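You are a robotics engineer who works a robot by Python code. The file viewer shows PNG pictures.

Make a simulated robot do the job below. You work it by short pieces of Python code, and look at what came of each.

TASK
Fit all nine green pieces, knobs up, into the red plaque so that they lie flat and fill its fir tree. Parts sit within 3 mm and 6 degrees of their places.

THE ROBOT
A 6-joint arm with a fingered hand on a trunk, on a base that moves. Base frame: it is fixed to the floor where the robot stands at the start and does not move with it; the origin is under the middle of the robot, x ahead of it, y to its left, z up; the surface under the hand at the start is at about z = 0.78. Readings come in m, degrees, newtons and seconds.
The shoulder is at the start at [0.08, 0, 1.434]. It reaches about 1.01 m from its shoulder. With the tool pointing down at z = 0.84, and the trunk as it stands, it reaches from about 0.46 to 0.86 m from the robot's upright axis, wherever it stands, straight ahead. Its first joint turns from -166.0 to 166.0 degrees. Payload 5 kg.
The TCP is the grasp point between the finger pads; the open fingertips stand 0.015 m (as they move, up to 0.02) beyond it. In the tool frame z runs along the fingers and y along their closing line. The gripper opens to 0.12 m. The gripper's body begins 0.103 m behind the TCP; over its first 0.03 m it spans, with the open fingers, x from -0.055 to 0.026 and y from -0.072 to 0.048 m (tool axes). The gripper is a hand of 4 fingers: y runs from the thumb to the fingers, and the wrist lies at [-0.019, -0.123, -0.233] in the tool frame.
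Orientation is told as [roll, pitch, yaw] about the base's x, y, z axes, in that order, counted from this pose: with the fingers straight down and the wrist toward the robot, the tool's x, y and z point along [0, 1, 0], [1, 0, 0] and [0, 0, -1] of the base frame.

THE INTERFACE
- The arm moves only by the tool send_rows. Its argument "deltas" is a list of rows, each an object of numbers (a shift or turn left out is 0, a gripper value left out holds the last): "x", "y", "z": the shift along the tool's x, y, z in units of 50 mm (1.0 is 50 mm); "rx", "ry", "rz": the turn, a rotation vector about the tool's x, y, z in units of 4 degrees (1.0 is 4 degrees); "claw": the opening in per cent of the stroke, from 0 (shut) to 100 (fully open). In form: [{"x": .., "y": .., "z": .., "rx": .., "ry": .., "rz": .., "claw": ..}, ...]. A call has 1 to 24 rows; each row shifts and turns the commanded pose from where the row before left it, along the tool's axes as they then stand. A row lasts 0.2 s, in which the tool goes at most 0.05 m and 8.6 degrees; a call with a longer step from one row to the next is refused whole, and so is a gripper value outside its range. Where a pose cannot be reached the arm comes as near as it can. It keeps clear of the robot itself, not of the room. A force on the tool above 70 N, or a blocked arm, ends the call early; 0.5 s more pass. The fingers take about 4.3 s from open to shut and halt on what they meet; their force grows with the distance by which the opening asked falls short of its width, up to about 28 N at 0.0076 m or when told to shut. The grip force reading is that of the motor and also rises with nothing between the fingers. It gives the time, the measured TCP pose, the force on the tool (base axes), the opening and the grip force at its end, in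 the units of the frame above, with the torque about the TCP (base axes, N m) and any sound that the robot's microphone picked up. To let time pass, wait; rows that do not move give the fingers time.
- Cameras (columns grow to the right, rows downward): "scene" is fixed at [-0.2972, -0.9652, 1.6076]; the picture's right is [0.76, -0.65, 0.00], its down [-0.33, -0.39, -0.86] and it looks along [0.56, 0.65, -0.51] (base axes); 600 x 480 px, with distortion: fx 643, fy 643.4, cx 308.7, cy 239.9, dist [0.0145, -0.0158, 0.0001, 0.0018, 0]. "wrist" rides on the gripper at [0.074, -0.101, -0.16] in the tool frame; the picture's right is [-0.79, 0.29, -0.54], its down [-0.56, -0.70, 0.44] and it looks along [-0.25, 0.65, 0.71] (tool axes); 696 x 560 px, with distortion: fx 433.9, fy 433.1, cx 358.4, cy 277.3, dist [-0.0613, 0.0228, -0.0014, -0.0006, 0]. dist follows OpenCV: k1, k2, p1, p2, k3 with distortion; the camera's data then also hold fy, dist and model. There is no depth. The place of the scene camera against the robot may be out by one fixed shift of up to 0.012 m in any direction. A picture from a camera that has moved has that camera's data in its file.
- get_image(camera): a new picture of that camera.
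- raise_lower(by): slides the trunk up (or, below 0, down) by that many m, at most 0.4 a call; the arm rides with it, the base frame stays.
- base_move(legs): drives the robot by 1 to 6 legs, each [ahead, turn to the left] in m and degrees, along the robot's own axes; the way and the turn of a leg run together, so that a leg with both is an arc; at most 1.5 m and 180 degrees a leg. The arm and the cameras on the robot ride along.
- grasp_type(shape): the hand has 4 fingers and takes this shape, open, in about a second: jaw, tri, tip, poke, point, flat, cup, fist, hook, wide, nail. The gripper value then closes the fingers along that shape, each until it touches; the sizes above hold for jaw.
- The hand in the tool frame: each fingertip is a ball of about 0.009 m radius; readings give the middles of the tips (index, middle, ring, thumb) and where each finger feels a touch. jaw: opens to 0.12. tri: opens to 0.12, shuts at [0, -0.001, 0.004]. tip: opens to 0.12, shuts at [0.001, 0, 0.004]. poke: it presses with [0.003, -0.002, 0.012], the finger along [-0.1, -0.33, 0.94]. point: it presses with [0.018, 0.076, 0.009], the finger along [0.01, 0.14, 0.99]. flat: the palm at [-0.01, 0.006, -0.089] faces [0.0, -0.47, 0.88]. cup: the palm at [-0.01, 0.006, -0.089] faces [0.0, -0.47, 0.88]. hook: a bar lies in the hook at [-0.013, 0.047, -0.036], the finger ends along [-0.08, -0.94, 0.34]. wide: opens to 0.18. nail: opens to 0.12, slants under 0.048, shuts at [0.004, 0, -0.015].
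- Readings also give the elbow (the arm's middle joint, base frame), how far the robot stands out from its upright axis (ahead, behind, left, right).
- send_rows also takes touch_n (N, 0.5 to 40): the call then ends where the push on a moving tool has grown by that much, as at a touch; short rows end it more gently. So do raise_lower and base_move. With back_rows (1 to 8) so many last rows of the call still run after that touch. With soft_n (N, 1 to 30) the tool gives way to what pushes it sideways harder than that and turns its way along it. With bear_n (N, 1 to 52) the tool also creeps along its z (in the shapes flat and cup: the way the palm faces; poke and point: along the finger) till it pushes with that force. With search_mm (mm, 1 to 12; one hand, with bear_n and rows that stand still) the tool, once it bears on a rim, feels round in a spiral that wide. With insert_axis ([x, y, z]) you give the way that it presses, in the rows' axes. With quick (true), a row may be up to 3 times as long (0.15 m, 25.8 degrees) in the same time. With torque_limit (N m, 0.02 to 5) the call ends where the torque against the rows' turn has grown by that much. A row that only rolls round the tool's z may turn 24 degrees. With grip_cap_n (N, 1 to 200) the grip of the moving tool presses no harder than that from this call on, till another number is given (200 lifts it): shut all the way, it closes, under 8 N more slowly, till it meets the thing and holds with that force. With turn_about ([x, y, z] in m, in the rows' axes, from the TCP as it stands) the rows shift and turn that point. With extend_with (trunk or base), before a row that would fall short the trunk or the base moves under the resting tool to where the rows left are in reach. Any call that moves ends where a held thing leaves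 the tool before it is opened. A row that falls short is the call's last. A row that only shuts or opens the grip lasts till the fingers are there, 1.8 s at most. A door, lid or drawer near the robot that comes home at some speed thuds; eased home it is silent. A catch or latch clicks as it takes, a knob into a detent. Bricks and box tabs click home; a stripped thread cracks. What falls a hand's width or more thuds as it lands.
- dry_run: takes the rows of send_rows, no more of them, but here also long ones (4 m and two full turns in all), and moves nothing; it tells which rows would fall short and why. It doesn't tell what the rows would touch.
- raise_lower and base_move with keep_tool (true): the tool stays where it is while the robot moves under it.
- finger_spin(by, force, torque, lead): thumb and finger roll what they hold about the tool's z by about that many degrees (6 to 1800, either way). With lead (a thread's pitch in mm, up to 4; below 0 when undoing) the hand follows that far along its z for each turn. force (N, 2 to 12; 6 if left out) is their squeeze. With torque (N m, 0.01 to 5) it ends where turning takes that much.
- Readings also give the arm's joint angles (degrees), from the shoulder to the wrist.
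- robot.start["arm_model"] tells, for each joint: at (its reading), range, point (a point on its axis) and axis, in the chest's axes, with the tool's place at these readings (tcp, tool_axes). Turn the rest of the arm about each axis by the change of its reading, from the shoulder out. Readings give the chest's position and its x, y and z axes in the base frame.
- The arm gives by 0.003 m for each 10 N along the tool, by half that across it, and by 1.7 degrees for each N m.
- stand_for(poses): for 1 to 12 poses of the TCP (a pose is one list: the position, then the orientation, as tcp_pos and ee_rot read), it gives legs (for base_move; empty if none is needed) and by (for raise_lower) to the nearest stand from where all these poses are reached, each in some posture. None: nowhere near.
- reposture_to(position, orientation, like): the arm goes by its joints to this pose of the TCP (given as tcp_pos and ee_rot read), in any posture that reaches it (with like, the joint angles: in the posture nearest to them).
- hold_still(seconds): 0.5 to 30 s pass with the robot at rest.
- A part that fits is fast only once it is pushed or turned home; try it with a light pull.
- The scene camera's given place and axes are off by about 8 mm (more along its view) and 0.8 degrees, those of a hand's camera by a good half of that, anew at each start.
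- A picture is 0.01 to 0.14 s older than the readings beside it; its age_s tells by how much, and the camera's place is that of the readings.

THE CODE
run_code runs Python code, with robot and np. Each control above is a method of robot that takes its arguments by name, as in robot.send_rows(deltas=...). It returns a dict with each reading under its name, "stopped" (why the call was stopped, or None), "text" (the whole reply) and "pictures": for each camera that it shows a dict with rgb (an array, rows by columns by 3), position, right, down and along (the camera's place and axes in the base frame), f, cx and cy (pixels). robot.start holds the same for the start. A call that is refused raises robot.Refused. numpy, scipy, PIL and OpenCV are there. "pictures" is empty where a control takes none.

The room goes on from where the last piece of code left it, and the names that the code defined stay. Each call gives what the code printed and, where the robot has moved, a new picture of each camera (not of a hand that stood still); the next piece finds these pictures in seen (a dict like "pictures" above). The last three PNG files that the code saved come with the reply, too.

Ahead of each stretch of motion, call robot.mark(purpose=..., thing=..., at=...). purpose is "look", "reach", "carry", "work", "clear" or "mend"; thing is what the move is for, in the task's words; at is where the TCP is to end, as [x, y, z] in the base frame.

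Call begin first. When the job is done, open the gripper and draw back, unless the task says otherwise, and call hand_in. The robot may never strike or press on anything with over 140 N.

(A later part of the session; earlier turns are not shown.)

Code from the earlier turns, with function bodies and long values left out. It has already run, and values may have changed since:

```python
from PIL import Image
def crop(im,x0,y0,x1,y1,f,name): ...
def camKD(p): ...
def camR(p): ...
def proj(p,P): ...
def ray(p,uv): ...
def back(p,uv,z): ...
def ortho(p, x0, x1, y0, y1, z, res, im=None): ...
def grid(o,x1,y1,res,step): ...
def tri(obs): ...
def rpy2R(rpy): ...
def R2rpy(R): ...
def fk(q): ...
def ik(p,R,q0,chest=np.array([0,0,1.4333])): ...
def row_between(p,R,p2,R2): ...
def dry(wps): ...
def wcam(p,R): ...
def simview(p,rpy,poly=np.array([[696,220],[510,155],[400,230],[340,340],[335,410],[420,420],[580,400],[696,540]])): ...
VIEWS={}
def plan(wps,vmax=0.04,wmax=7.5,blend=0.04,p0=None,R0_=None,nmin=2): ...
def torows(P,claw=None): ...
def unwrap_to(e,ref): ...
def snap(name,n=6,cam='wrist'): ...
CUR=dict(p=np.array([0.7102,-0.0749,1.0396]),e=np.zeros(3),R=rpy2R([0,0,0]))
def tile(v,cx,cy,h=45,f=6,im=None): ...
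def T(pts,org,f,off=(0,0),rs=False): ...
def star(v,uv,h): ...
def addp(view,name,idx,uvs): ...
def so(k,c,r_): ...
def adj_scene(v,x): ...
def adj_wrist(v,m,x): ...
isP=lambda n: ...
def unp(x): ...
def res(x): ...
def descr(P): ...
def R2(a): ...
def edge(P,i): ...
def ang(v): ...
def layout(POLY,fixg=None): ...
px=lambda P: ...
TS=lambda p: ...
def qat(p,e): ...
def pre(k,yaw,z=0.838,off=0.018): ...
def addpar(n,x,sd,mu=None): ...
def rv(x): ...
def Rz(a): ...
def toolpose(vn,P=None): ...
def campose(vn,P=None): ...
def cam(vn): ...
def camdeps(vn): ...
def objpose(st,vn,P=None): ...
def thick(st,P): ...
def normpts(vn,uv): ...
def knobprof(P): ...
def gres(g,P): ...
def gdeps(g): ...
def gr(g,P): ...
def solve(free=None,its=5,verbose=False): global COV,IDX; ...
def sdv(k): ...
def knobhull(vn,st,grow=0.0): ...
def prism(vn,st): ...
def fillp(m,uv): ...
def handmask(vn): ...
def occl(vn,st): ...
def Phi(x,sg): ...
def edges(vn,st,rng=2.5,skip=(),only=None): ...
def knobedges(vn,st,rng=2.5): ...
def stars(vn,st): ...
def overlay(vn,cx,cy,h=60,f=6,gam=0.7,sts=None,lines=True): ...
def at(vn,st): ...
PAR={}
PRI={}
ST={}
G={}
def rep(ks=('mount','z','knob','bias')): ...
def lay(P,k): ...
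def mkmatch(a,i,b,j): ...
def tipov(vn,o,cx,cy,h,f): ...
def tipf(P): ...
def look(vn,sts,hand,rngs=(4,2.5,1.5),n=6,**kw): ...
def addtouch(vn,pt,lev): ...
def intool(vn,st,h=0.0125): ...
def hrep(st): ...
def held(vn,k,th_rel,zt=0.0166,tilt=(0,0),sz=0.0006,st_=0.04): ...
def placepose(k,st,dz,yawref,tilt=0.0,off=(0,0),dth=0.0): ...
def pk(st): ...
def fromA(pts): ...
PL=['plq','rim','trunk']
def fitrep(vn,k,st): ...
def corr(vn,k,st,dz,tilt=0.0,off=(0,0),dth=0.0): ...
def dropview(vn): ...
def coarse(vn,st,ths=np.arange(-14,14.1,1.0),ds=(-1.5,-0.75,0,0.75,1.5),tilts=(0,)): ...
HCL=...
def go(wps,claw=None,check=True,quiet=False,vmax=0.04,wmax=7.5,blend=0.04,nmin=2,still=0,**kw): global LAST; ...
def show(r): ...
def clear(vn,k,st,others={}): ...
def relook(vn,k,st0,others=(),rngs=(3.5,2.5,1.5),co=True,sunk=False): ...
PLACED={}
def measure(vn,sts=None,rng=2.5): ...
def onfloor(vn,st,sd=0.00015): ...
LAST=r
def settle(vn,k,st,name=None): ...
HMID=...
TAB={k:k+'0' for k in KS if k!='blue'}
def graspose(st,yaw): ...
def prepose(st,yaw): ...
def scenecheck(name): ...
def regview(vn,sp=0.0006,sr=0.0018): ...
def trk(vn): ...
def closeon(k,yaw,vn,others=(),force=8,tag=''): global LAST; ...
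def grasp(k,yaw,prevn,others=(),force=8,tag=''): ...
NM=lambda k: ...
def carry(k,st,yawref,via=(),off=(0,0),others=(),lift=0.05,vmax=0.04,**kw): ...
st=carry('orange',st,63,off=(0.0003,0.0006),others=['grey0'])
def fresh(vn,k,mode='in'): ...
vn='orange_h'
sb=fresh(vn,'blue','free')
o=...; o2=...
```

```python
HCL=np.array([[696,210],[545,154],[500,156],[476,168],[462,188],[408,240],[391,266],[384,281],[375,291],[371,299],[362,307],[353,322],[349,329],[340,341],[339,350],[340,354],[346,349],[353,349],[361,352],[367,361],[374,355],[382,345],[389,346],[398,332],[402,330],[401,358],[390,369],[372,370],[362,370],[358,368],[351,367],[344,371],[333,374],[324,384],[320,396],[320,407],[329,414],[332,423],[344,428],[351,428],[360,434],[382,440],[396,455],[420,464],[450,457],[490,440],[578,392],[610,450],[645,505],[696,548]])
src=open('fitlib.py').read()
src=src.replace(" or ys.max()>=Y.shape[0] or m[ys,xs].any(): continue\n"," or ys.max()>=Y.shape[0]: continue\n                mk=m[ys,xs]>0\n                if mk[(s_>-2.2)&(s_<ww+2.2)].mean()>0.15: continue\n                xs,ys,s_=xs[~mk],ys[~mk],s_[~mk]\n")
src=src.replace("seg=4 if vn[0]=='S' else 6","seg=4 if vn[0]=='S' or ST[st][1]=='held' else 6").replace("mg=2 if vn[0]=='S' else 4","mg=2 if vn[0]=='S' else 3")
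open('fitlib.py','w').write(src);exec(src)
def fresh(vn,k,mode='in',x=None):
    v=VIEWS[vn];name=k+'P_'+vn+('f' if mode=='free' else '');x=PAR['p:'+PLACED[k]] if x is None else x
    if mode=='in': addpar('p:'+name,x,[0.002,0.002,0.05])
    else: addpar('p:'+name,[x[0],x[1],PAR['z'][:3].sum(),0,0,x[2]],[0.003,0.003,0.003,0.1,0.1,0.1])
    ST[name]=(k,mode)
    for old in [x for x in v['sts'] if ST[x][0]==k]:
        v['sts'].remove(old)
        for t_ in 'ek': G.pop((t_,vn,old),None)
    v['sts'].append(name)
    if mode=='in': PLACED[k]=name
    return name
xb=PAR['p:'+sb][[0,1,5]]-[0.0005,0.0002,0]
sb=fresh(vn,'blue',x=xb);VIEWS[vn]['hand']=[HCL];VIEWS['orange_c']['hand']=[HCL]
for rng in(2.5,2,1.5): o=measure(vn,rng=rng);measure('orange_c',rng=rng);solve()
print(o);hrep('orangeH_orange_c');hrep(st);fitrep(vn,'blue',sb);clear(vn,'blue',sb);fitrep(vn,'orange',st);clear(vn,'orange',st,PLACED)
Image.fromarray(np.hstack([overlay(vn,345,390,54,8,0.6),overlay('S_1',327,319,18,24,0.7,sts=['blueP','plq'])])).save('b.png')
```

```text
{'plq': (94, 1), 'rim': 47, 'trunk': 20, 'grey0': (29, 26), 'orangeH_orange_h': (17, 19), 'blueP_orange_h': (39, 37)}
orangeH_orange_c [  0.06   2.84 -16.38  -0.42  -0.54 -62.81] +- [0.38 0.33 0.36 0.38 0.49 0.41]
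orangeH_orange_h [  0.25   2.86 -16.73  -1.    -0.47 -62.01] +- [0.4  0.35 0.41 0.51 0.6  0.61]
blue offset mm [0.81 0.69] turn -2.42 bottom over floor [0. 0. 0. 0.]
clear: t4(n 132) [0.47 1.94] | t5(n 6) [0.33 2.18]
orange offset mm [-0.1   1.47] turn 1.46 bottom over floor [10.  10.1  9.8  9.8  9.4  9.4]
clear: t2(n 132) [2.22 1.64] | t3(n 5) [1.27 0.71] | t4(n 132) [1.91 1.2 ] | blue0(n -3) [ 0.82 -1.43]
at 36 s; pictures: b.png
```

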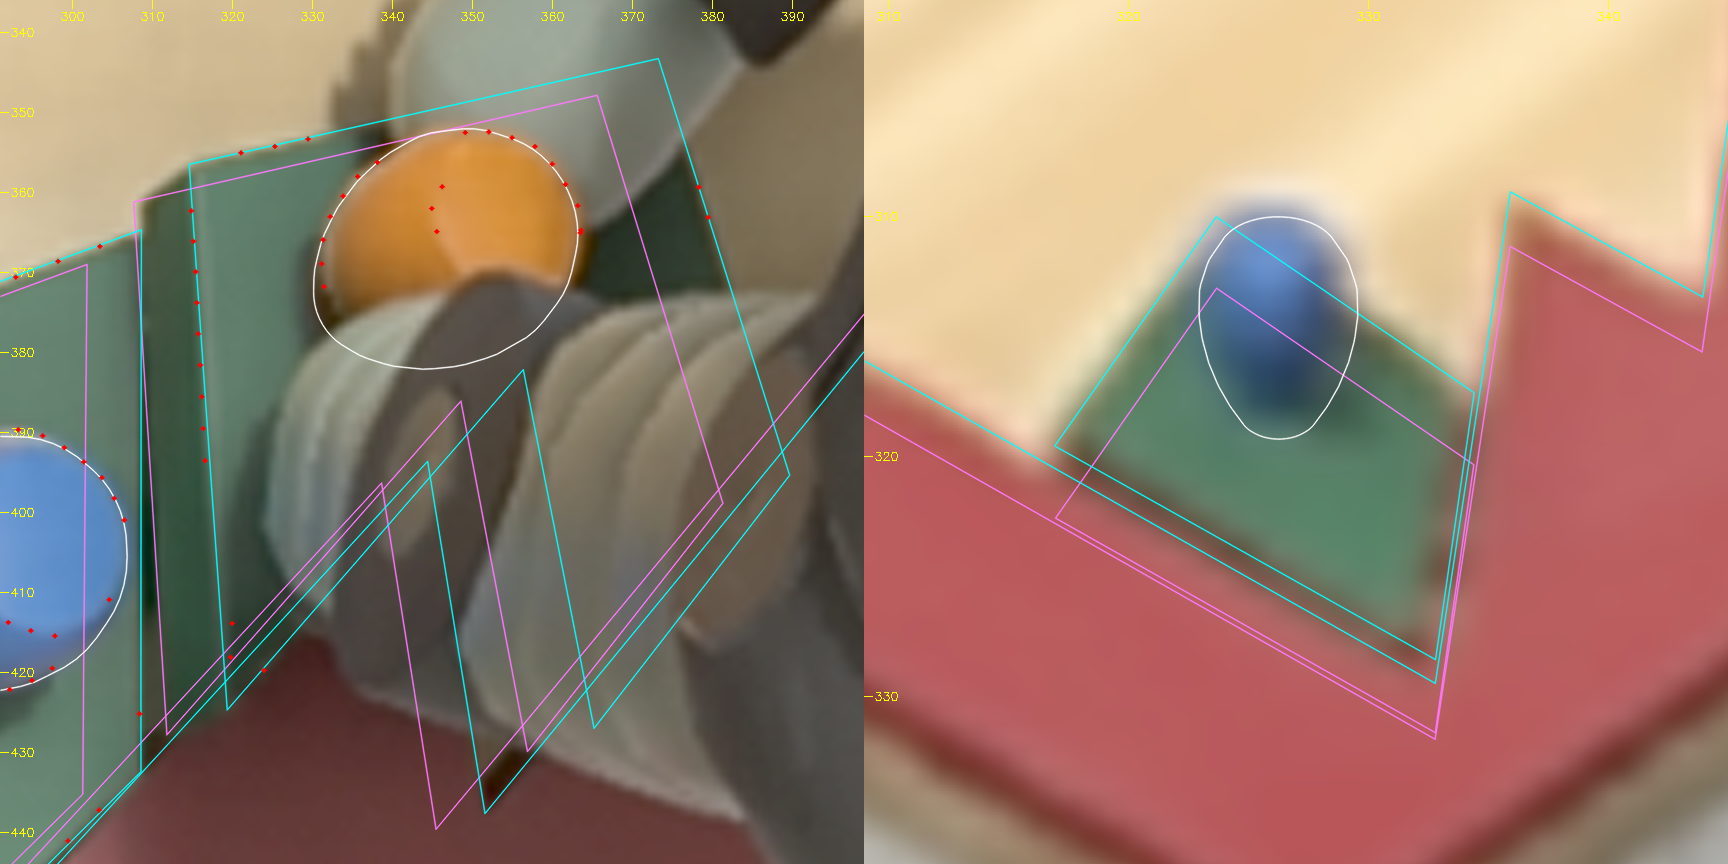

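```python
def same(a,b,vn): G['same',vn]=dict(t='fn',f=lambda P:(P['p:'+a]-P['p:'+b])/[0.00015,0.00015,0.00015,0.006,0.006,0.005],deps=['p:'+a,'p:'+b])
same(st,'orangeH_orange_c','orange_h');solve();hrep(st)
def relook(vn,k,st0,others=(),rngs=(3,2,1.5),co=False,sunk=True,refresh=()):
    v=look(vn,PL+list(others)+[x for x in PLACED.values() if x not in others],[HCL],sunk=sunk);x=PAR['p:'+st0].copy();st=held(vn,k,x[5],zt=-x[2],sz=0.001,st_=0.06);PAR['p:'+st][:]=x
    v0=VIEWS[st0.split('H_')[1]];moved=np.abs(v['tips'][[0,3]]-v0['tips'][[0,3]]).max()>0.00025
    for kk in refresh: fresh(vn,kk)
    measure(vn,PL,4);solve(['v:'+vn])
    if co: coarse(vn,st)
    for rng in ((4.5,4) if moved else ())+tuple(rngs): o=measure(vn,rng=rng);solve(['v:'+vn,'p:'+st]+['p:'+PLACED[kk] for kk in refresh])
    d=(PAR['p:'+st]-PAR['p:'+st0])*[1e3,1e3,1e3,57.3,57.3,57.3];print('tips moved',moved,'change',d.round(2))
    if not moved and abs(d[3:]).max()<2.5: same(st,st0,vn)
    solve(its=3);print(o);hrep(st);trk(vn);fitrep(vn,k,st);clear(vn,k,st,PLACED)
    for kk in refresh:
        if o[PLACED[kk]][0]+o[PLACED[kk]][1]>8: fitrep(vn,kk,PLACED[kk])
    Image.fromarray(np.hstack([overlay(vn,335,385,75,6,0.6),overlay(vn,335,385,75,6,0.6,lines=False)])).save('a.png');return st
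p,e=corr('orange_h','orange',st,0.009,off=(0.0015,0.0022),tilt=0.5);p2=p-[0,0,0.0075];print(p,e)
r=go([(p,e),(p2,e)],vmax=0.0035,wmax=2,blend=0.0007,still=1,touch_n=3)
st=relook('orange_d','orange',st,['grey0'],refresh=['blue'])
```

```text
orangeH_orange_h [  0.11   2.92 -16.53  -0.74  -0.5  -62.6 ] +- [0.36 0.33 0.3  0.38 0.45 0.44]
[ 0.4407153  -0.16225913  0.82364527] [ 0.19915053  0.22473476 62.28174639]
rows 6 err mm [ 1.4  0.7 -0.1] deg [-0.3  -0.12  0.22]
{'stopped': None, 't': 37.2, 'tcp_pos': [0.4421, -0.1616, 0.816], 'ee_rot': [-0.1, 0.1, 62.5], 'contact_force': [0.2, -0.6, -0.1], 'width': 0.0096, 'gripper_force': 7.8, 'fingertips': [[0.0026, 0.0119, 0.0052], [0.0002, -0.0143, 0.0028]], 'touch': [[0.0039, 0.0072, 0.0055], None, None, [0.0024, -0.0088, 0.0049]], 'joint angles': [40.9, 6.6, 0.0, 92.6, 37.3, -105.4, -95.2], 'chest position': [-0.0005, -0.0002, 1.4329]}
tips moved False change [-0.35  0.41  0.63 -0.04  0.17 -0.59]
{'plq': (100, 1), 'rim': 39, 'trunk': 21, 'grey0': (34, 29), 'orangeH_orange_d': (18, 19), 'blueP_orange_d': (39, 43)}
orangeH_orange_d [  0.07   3.15 -16.39  -0.83  -0.51 -62.93] +- [0.35 0.32 0.28 0.36 0.42 0.42]
orange_d fit-cmd [ 0.4  0.6 -0.3] fit-read [-1.  -0.1 -0.1] rot-cmd [-0.11 -0.09  0.32]
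orange offset mm [2.09 2.15] turn -0.32 bottom over floor [2.8 2.9 2.7 2.6 2.3 2.3]
clear: t2(n 132) [0.84 0.99] | t3(n 5) [2.9  3.02] | t4(n 132) [0.85 1.08] | blue0(n -3) [2.35 1.1 ]
blue offset mm [0.82 0.75] turn -2.42 bottom over floor [-0. -0. -0. -0.]
at 37 s; pictures: scene, wrist, a.png
```

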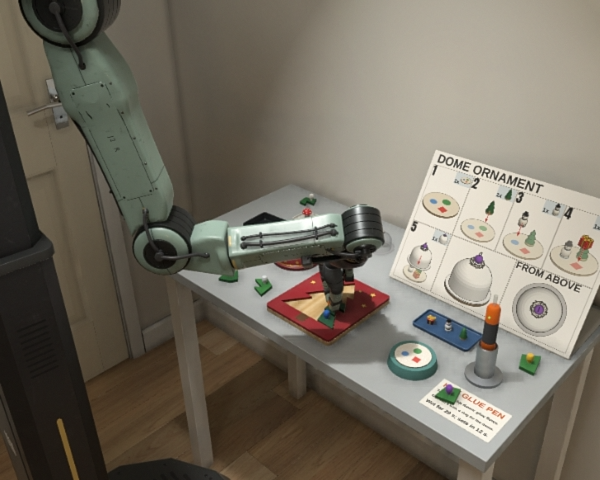

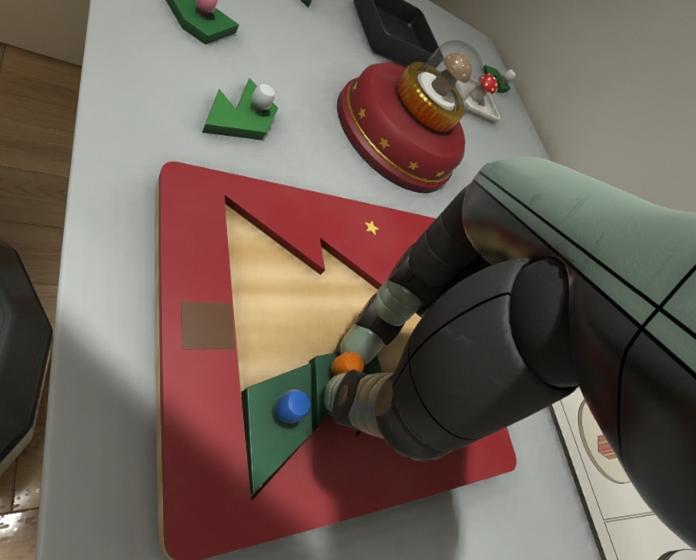

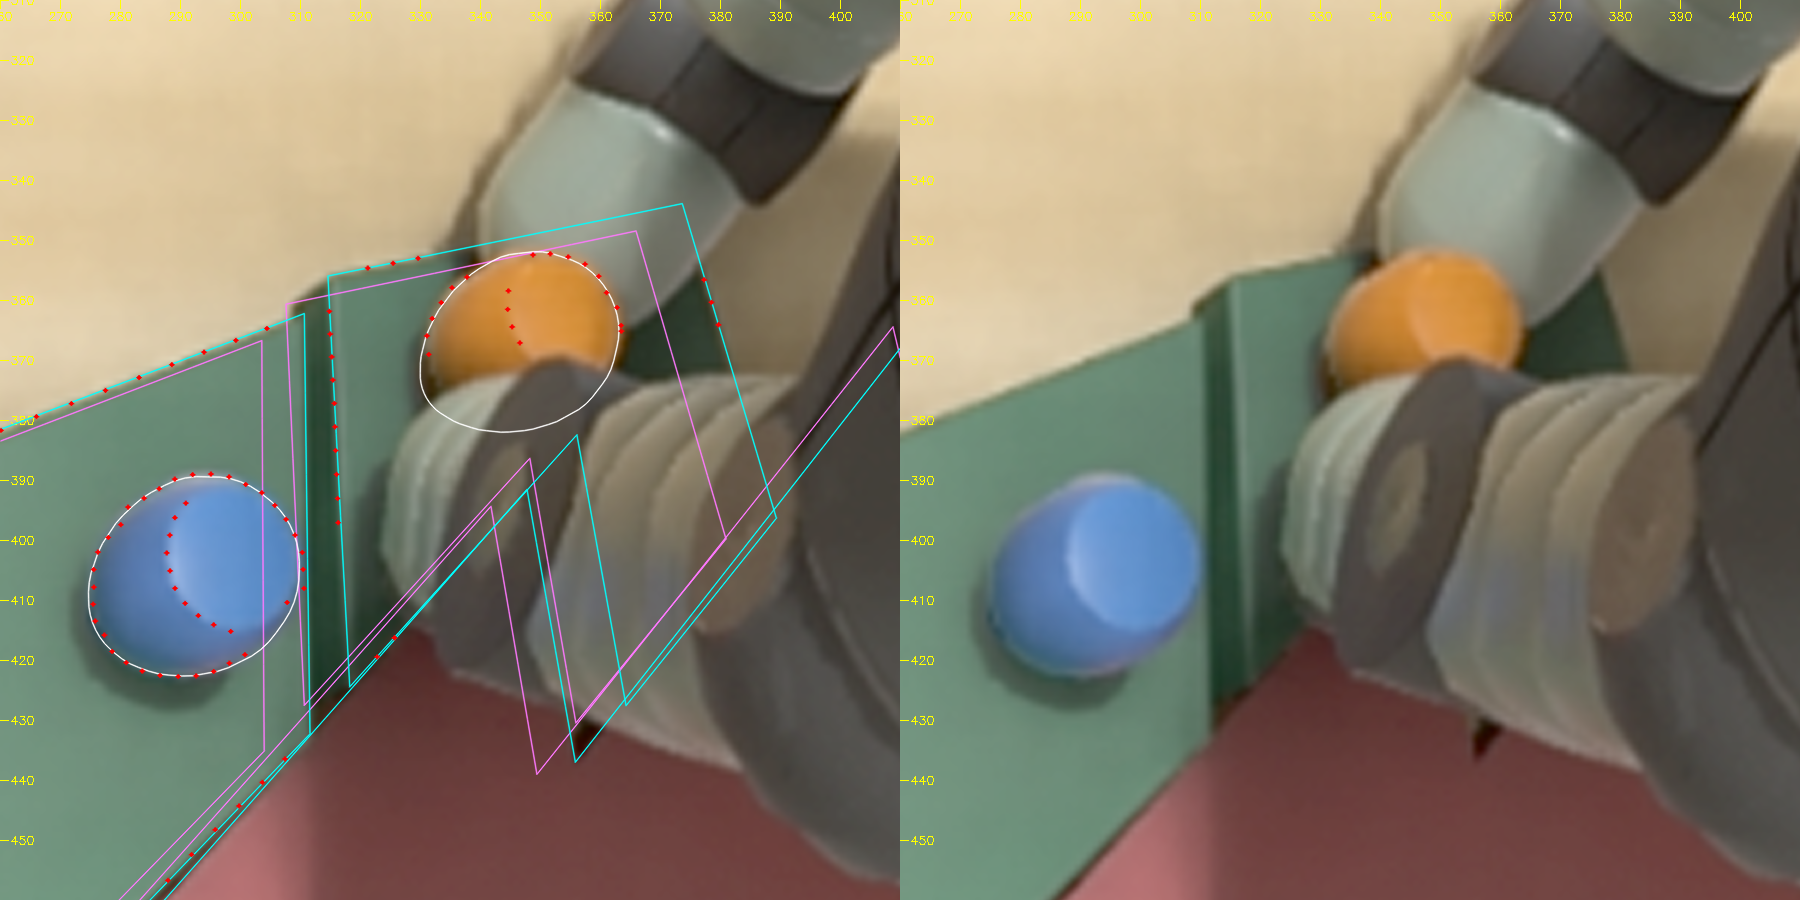

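```python
p,e=corr('orange_d','orange',st,0.0006,off=(-0.0002,-0.0005),tilt=0.5);print(p-CUR['p'],e-CUR['e'])
r=go([(p,e)],vmax=0.0025,wmax=2,still=2,touch_n=3)
st=relook('orange_s','orange',st,['grey0'],refresh=['blue'])
```

```text
[-0.00210496 -0.00269903 -0.00188187] [0.32533806 0.12225262 0.31773011]
rows 6 err mm [0.4 0.9 0.8] deg [0.18 0.25 0.  ]
{'stopped': None, 't': 38.6, 'tcp_pos': [0.439, -0.1641, 0.8151], 'ee_rot': [0.7, 0.6, 62.6], 'contact_force': [0.3, 0.8, 0.0], 'mean force': [-0.42, -0.2, 0.08], 'width': 0.0096, 'gripper_force': 8.2, 'fingertips': [[0.0026, 0.0119, 0.0052], [0.0002, -0.0143, 0.0028]], 'touch': [[0.0036, 0.0074, 0.0059], None, None, [0.0029, -0.0081, 0.0047]], 'joint angles': [41.0, 6.8, 0.0, 92.1, 36.8, -105.7, -95.2], 'chest position': [-0.0006, -0.0002, 1.4329]}
tips moved False change [ 0.    0.03  0.14 -0.17  0.52 -0.43]
{'plq': (96, 1), 'rim': 50, 'trunk': 20, 'grey0': (33, 29), 'orangeH_orange_s': (17, 16), 'blueP_orange_s': (37, 41)}
orangeH_orange_s [  0.14   3.13 -16.35  -0.82  -0.32 -63.11] +- [0.34 0.31 0.28 0.37 0.44 0.41]
orange_s fit-cmd [0.6 0.8 0. ] fit-read [ 0.2 -0.  -0.8] rot-cmd [0.15 0.16 0.  ]
orange offset mm [-0.07 -0.3 ] turn -0.50 bottom over floor [0.9 1.  1.1 1.  1.  0.9]
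clear: t2(n 132) [0.4  0.64] | t3(n 5) [0.45 0.65] | t4(n 132) [0.47 0.81] | blue0(n -2) [0.74 0.23]
blue offset mm [0.22 0.64] turn -1.31 bottom over floor [0. 0. 0. 0.]
at 39 s; pictures: scene, wrist, a.png
```

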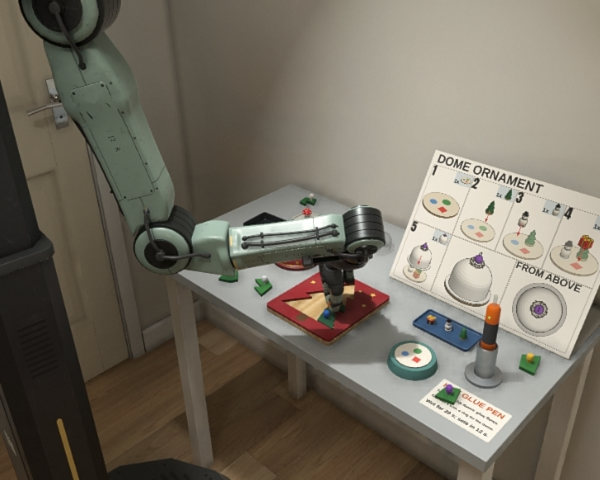

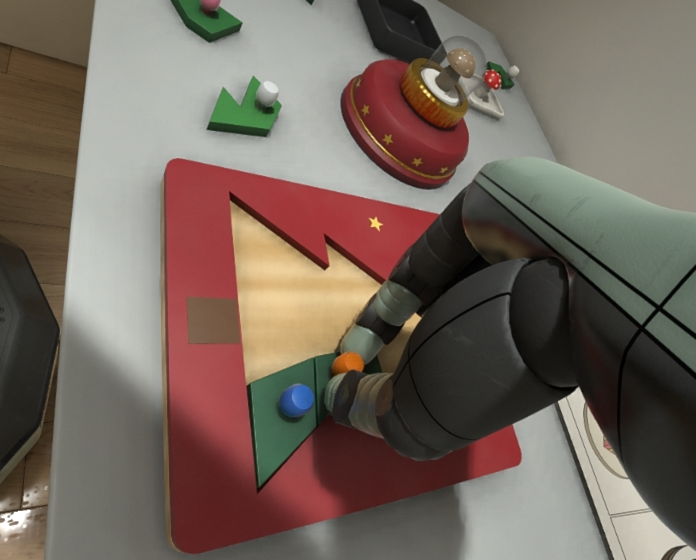

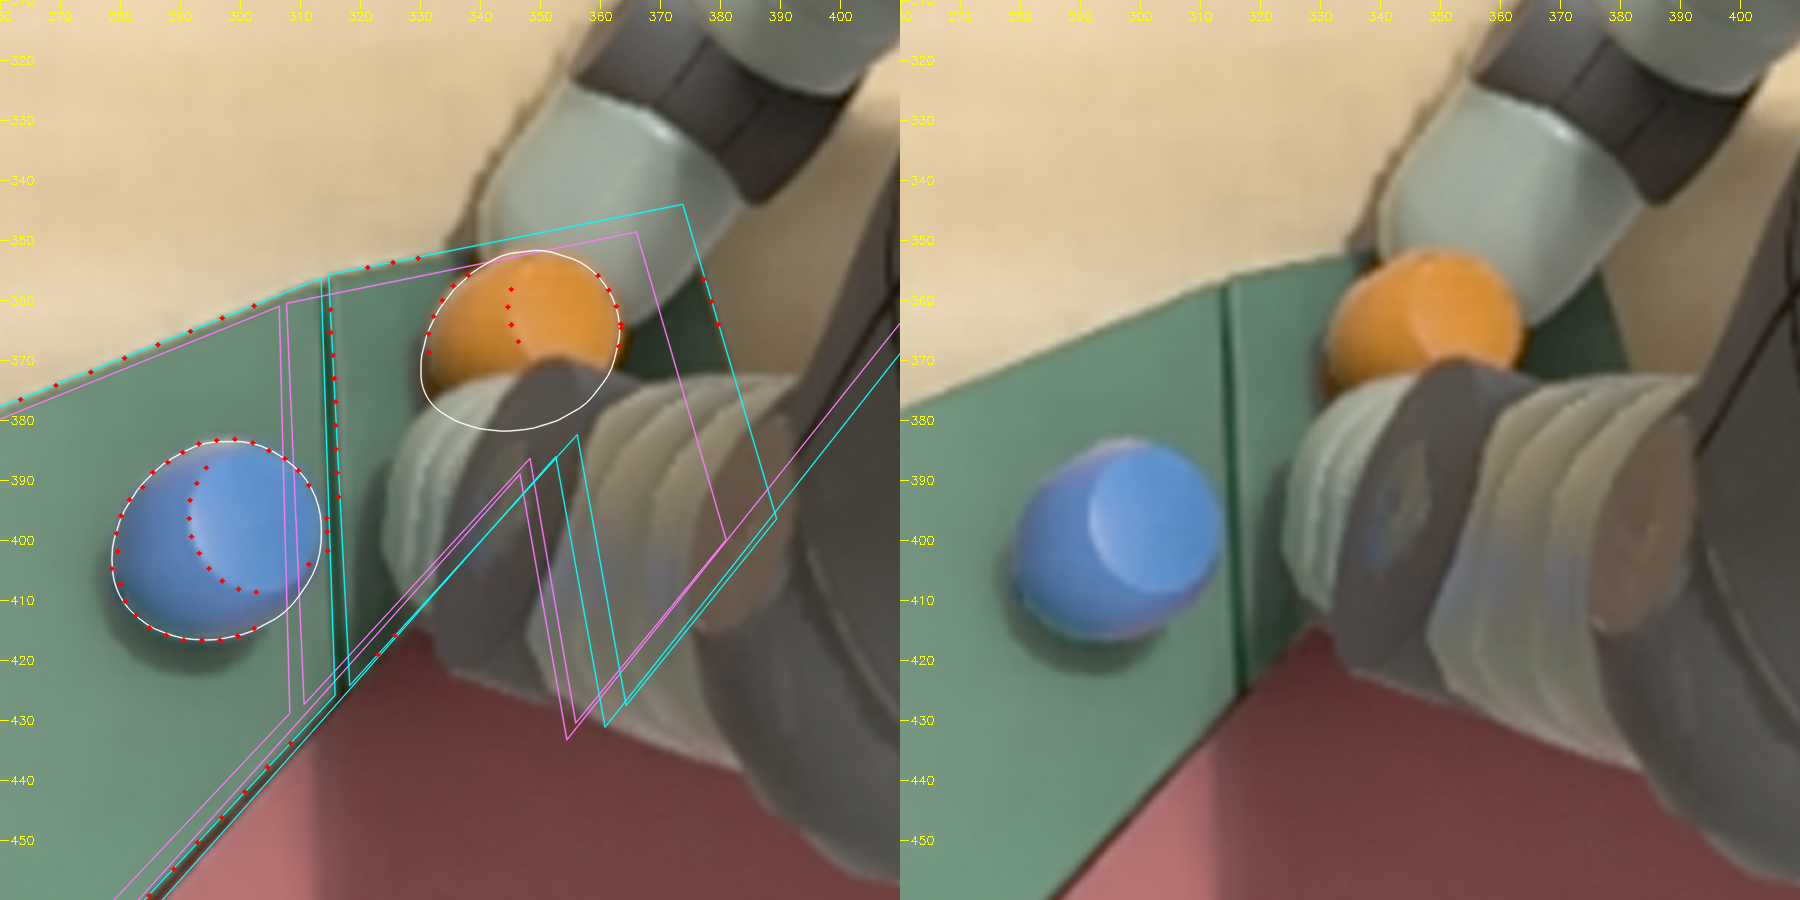

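```python
def release(k,st,vn0,d=(0,0,0),others=(),refresh=(),claw=16):
    global LAST
    rows=[{'claw':claw},{},{}]
    if np.any(d):
        p=CUR['p']+np.array(d)*1e-3;rows=torows(np.array([np.r_[p,CUR['e']]]))+[{}]+rows;CUR['p']=p
    robot.mark(purpose='clear',thing=NM(k),at=CUR['p'].tolist())
    r=robot.send_rows(deltas=rows);LAST=r;show(r)
    sp=settle(vn0,k,st);PAR['p:'+sp][:2]+=np.array(d[:2])*1e-3;vn=k+'_r'
    v=look(vn,PL+list(others)+list(PLACED.values()),[HMID])
    for kk in refresh: fresh(vn,kk)
    measure(vn,PL,4);solve(['v:'+vn])
    for rng in(4,3,2,1.5): o=measure(vn,rng=rng);solve(['v:'+vn,'p:'+sp]+['p:'+PLACED[kk] for kk in refresh])
    solve(its=3);print(o);fitrep(vn,k,sp);clear(vn,k,sp,PLACED)
    for kk in refresh:
        if sum(o[PLACED[kk]])>8: fitrep(vn,kk,PLACED[kk])
    Image.fromarray(np.hstack([overlay(vn,335,385,75,6,0.6),overlay(vn,335,385,75,6,0.6,lines=False)])).save('a.png')
release('orange',st,'orange_s',(-0.15,-0.3,-0.4),['grey0'],['blue'])
```

```text
{'stopped': None, 't': 40.9, 'tcp_pos': [0.4386, -0.1646, 0.8149], 'ee_rot': [0.6, 0.6, 62.5], 'contact_force': [0.4, 0.6, 0.9], 'mean force': [0.07, -0.21, -0.15], 'width': 0.0198, 'gripper_force': 0.1, 'fingertips': [[0.0008, 0.0183, 0.0052], [0.0003, -0.0192, 0.0032]], 'joint angles': [41.1, 6.8, 0.0, 92.1, 36.8, -105.7, -95.3], 'chest position': [-0.0007, -0.0002, 1.4329]}
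{'plq': (96, 1), 'rim': 49, 'trunk': 20, 'grey0': (33, 27), 'orangeP': (7, 28), 'blueP_orange_r': (39, 41)}
orange offset mm [-0.59 -0.59] turn 0.94 bottom over floor [0. 0. 0. 0. 0. 0.]
clear: t2(n 132) [0.86 0.51] | t3(n 5) [0.4  0.04] | t4(n 132) [0.68 0.24] | blue0(n -1) [0.93 0.08]
blue offset mm [-0.12  0.54] turn -0.46 bottom over floor [0. 0. 0. 0.]
at 41 s; pictures: scene, wrist, a.png
```

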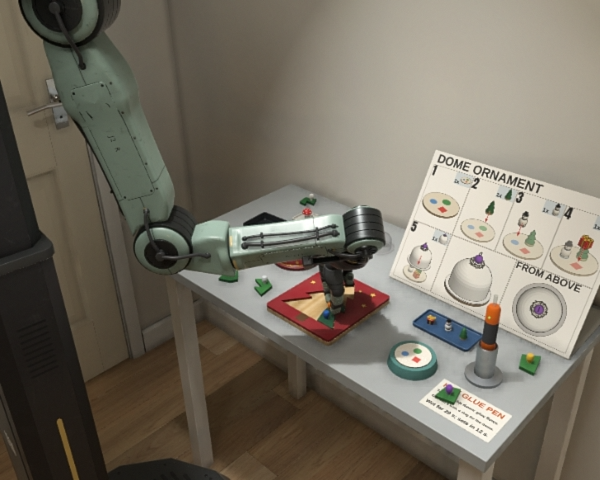

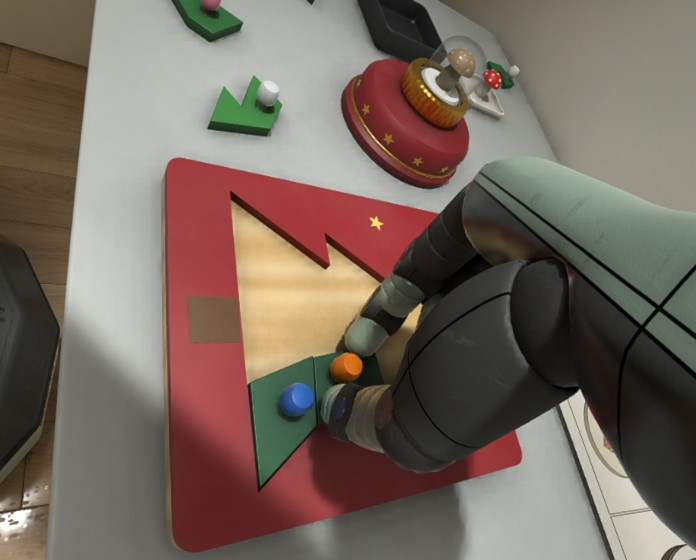

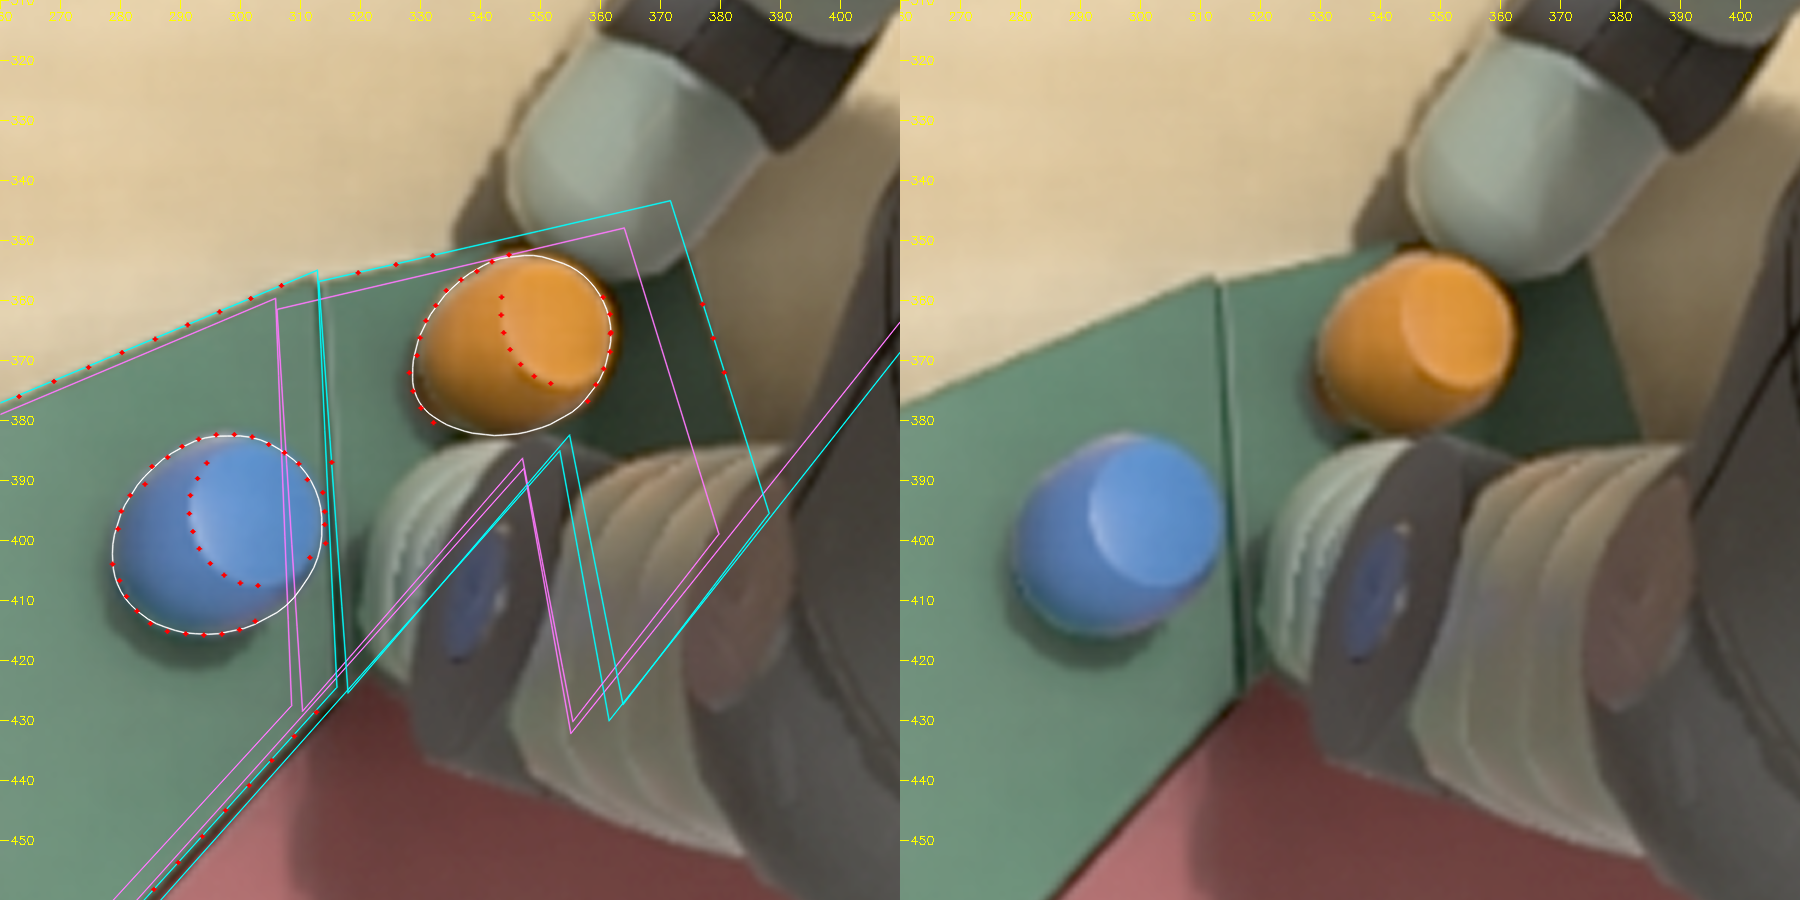

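```python
def reach(k,yaw,via=(),others=(),lift=0.05,vmax=0.045,top=0.03,**kw):
    g=graspose(TAB[k],yaw);p=prepose(TAB[k],yaw)
    robot.mark(purpose='reach',thing=NM(k),at=g.tolist())
    r=go([(CUR['p']+[0,0,lift],CUR['e'])]+list(via)+[(p+[0,0,top],[0,0,yaw]),(p,[0,0,yaw])],vmax=vmax,blend=[0.025]+[0.06]*len(via)+[0.04],still=1,**kw)
    vn=k+'_pre';v=look(vn,[TAB[k]]+list(others),[HMID]);t=[overlay(vn,320,380,80,5,0.55)]
    for rng in(4,2.5,1.5): o=measure(vn,rng=rng);solve(['v:'+vn])
    print(o);trk(vn);ok=o[TAB[k]][0]>15 and o[TAB[k]][1]>25 and np.abs(PAR['v:'+vn]-PRI['v:'+vn][0])[:3].max()<0.002
    if ok: solve(its=3)
    Image.fromarray(np.hstack(t+[overlay(vn,320,380,80,5,0.55)])).save('b.png');return ok
ok=reach('teal',92,via=[([0.41,0.05,0.865],[0,0,80])],others=['pink0'])
if ok: st=grasp('teal',92,'teal_pre',['pink0'])
```

```text
rows 14 err mm [-0.1  0.1 -1.3] deg [ 0.3 -0.2 -0.1]
{'stopped': None, 't': 44.1, 'tcp_pos': [0.4506, 0.2212, 0.827], 'ee_rot': [0.3, -0.2, 91.9], 'contact_force': [-0.3, -0.3, -0.2], 'width': 0.0198, 'gripper_force': 0.1, 'fingertips': [[0.0008, 0.0183, 0.0052], [0.0003, -0.0192, 0.0032]], 'joint angles': [-14.1, 3.9, 0.0, 97.6, 36.2, -92.2, -73.3], 'chest position': [-0.0006, 0.0002, 1.4329]}
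{'teal0': (52, 38), 'pink0': (1, 0)}
teal_pre fit-cmd [-0.1  0.2 -0.3] fit-read [0.  0.1 0.9] rot-cmd [ 0.31  0.11 -0.04]
rows 6 err mm [ 0.3  0.7 -1.4] deg [ 0.2 -0.2 -0.1]
{'stopped': None, 't': 45.8, 'tcp_pos': [0.4431, 0.2215, 0.8027], 'ee_rot': [0.2, -0.2, 91.9], 'contact_force': [-0.4, -0.2, 0.1], 'width': 0.0198, 'gripper_force': 0.0, 'fingertips': [[0.0008, 0.0183, 0.0052], [0.0003, -0.0192, 0.0032]], 'joint angles': [-14.4, 2.8, 0.0, 95.0, 36.1, -88.9, -75.2], 'chest position': [-0.0006, -0.0, 1.4329]}
{'teal0': (37, 31), 'pink0': (1, 0)} [ 2.51 -1.23  4.41]
teal_g fit-cmd [ 0.4  0.9 -0.2] fit-read [0.1 0.2 1.2] rot-cmd [ 0.34 -0.01 -0.07]
[0.568 0.    0.   ]
{'stopped': None, 't': 47.7, 'tcp_pos': [0.443, 0.2218, 0.8042], 'ee_rot': [0.2, -0.2, 91.9], 'contact_force': [0.7, 0.4, -0.4], 'mean force': [-0.11, -0.15, 0.27], 'width': 0.0111, 'gripper_force': 7.9, 'fingertips': [[0.0032, 0.0119, 0.0055], [0.0, -0.0154, 0.0025]], 'touch': [[0.0023, 0.0049, 0.0047], None, None, [0.0015, -0.0072, 0.003]], 'joint angles': [-14.4, 2.6, 0.0, 95.2, 36.1, -89.0, -75.2], 'chest position': [-0.0007, -0.0, 1.4329]}
{'pink0': (2, 0), 'tealH_teal_c': (62, 19)}
tealH_teal_c [ -0.78   1.96 -16.92  -0.4    1.08  83.41] +- [0.34 0.3  0.34 0.42 0.31 0.3 ]
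turned by 2.0750985423366757
at 48 s; pictures: scene, wrist, b.png, a.png
```

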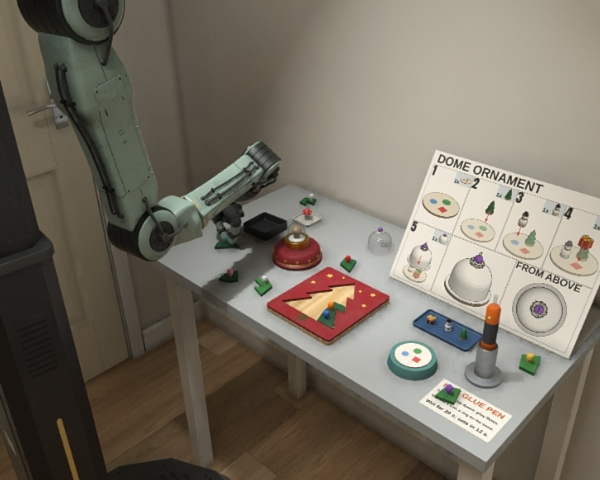

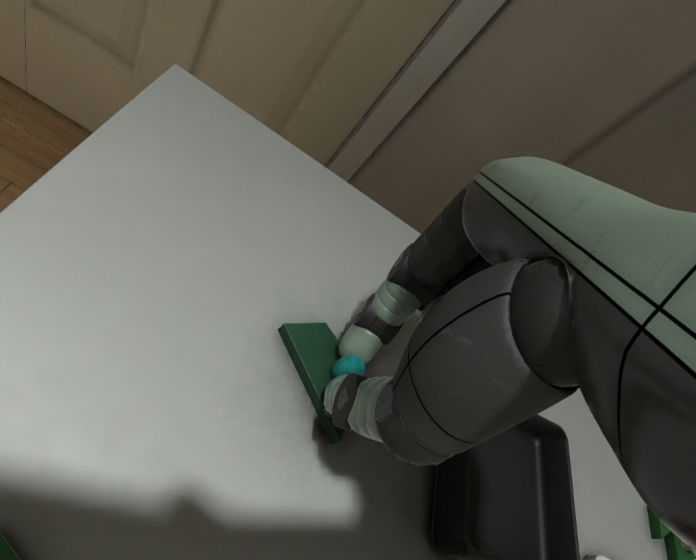

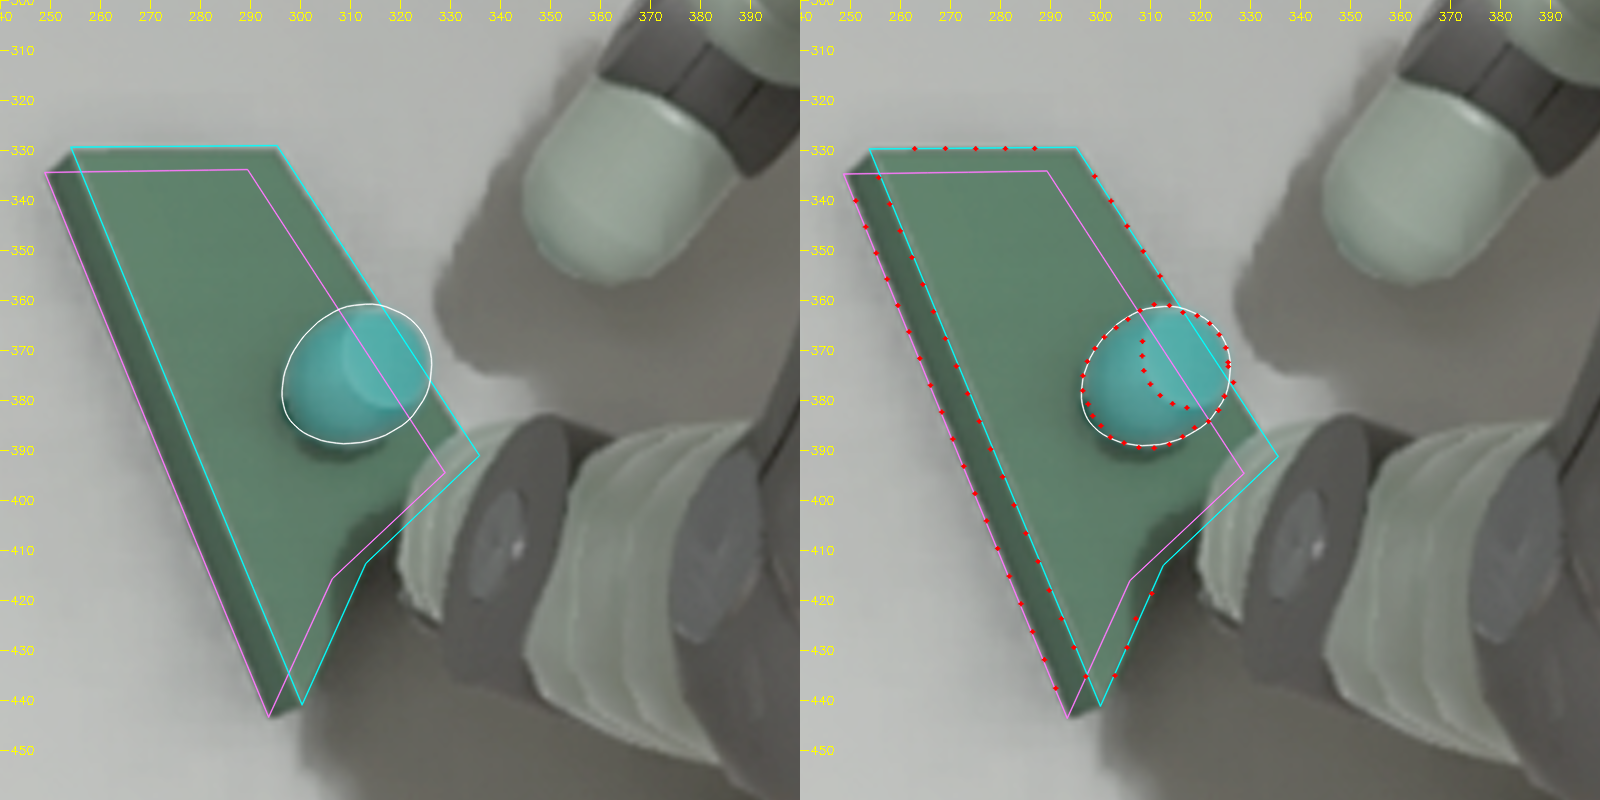

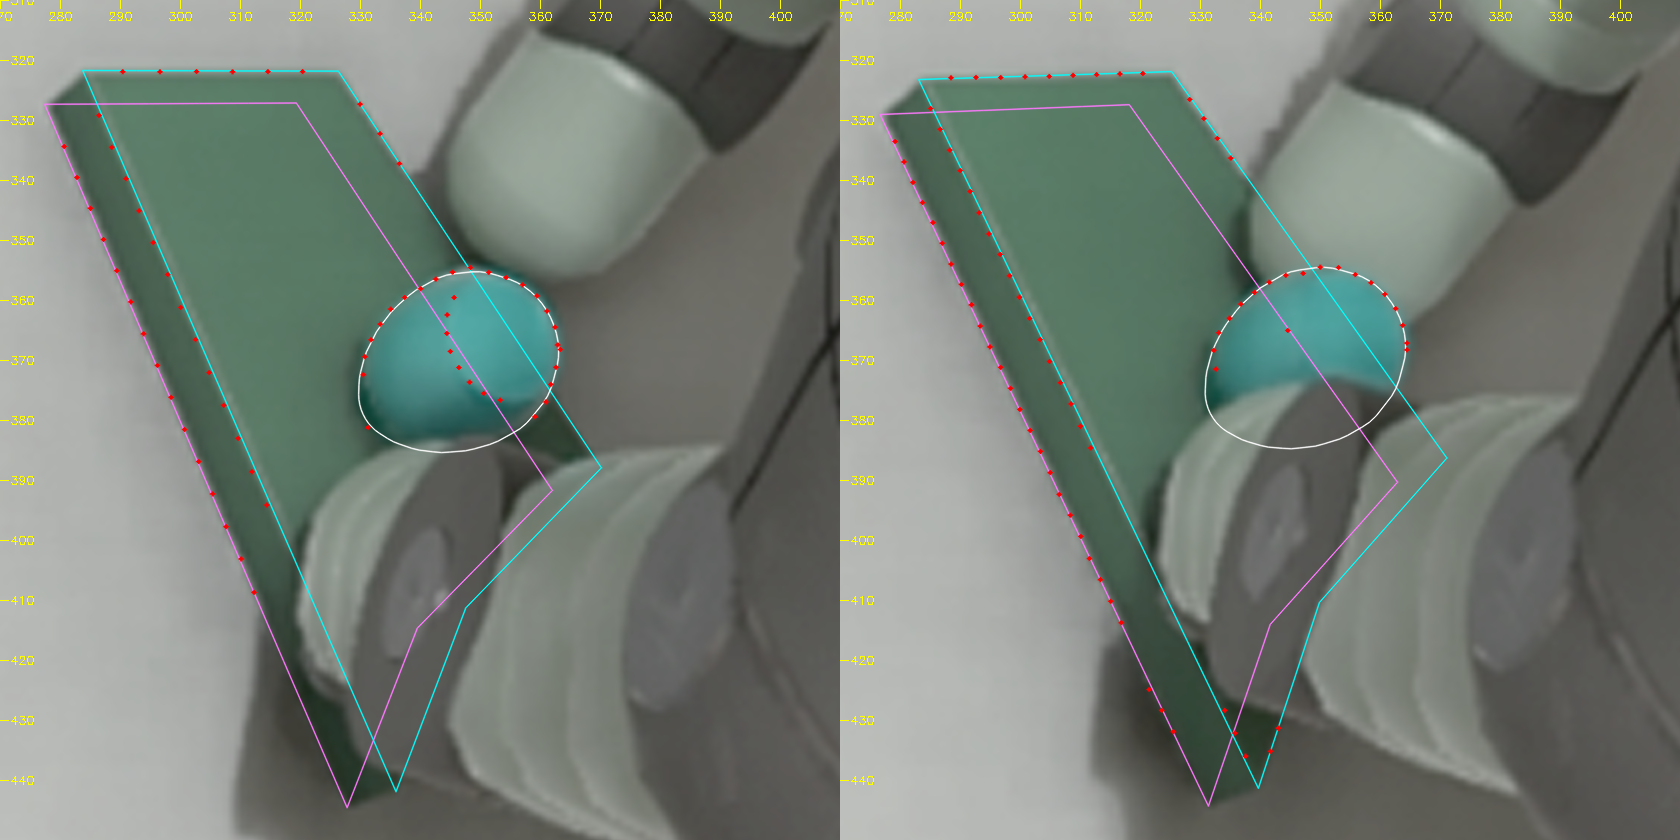

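```python
for vn in('teal_pre','teal_g','teal_c'): G.pop(('e',vn,'pink0'),None)
def carry(k,st,yawref,via=(),off=(0,0),others=(),lift=0.05,vmax=0.04,refresh=(),f0=0.0,f1=1.0,top=0.034,**kw):
    p,e=placepose(k,st,0.011,yawref,off=off);print(p,e);e0=CUR['e'].copy();mix=lambda f:e0+(e-e0)*f
    robot.mark(purpose='carry',thing=NM(k),at=(p-[0,0,0.011]).tolist())
    w=[(CUR['p']+[0,0,0.008],e0),(CUR['p']+[0,0,lift],mix(f0))]+[(q,mix(f)+[0,pt,0]) for q,f,pt in via]+[(p+[0,0,top],mix(f1)),(p,e)]
    bl=[0.004,0.03]+[0.08]*len(via)+[0.025]
    if len(plan(w,vmax,8.4,bl))>23:
        w[-2]=(w[-2][0],e);go(w[:-1],vmax=vmax,wmax=8.5,blend=bl[:-1],**kw);go(w[-1:],vmax=0.02,still=1)
    else: go(w,vmax=vmax,wmax=8.4,blend=bl,still=1,**kw)
    TAB.pop(k,None)
    return relook(k+'_h',k,st,list(others),refresh=refresh)
st=carry('teal',st,-83,via=[([0.465,0.05,0.915],0.52,0)],f0=0.08,others=['red0'],refresh=['orange','blue'])
```

```text
[ 0.50404362 -0.11884986  0.82483184] [  0.           0.         -83.40741351]
rows 23 err mm [-0.   1.8 -1.9] deg [-0.3   0.    0.01]
{'stopped': None, 't': 52.7, 'tcp_pos': [0.504, -0.117, 0.8569], 'ee_rot': [-0.3, 0.0, -83.4], 'contact_force': [-0.4, -0.2, 0.3], 'width': 0.01, 'gripper_force': 8.3, 'fingertips': [[0.0032, 0.0119, 0.0055], [0.0018, -0.0149, 0.0024]], 'touch': [[0.0022, 0.0056, 0.0056], None, None, [0.0021, -0.0072, 0.0029]], 'joint angles': [-0.4, 2.4, 0.0, 104.8, -37.5, -100.2, 74.4], 'chest position': [-0.0007, -0.0002, 1.4329]}
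rows 5 err mm [-0.4  0.8 -1.2] deg [-0.3   0.    0.11]
{'stopped': None, 't': 53.9, 'tcp_pos': [0.5036, -0.118, 0.8236], 'ee_rot': [-0.3, 0.0, -83.3], 'contact_force': [0.2, -0.1, -0.2], 'width': 0.01, 'gripper_force': 8.7, 'fingertips': [[0.0032, 0.0119, 0.0055], [0.0018, -0.0149, 0.0024]], 'touch': [[0.0028, 0.0052, 0.0055], None, None, [0.0032, -0.007, 0.0029]], 'joint angles': [-0.3, 1.7, 0.0, 99.7, -37.0, -95.5, 77.8], 'chest position': [-0.0007, -0.0002, 1.4329]}
tips moved True change [ 0.29 -0.06 -0.42 -0.81 -0.16 -2.34]
{'plq': (86, 5), 'rim': 19, 'trunk': 12, 'red0': (48, 60), 'tealH_teal_h': (22, 20), 'orangeP_teal_h': (0, 0), 'blueP_teal_h': (0, 0)}
tealH_teal_h [ -0.66   2.2  -17.26  -1.21   0.95  81.06] +- [0.35 0.28 0.44 0.49 0.4  0.36]
teal_h fit-cmd [ 0.5  0.8 -0.9] fit-read [ 0.9 -0.1  0.3] rot-cmd [-0.2  -0.01  0.23]
teal offset mm [0.9  0.72] turn -2.13 bottom over floor [ 8.9 10.1 10.2 10.4  8.6]
clear: t0(n 133) [-0.22  0.74] | t10(n -121) [-1.41  0.88] | t9(n 7) [2.11 2.7 ]
at 54 s; pictures: scene, wrist, a.png
```

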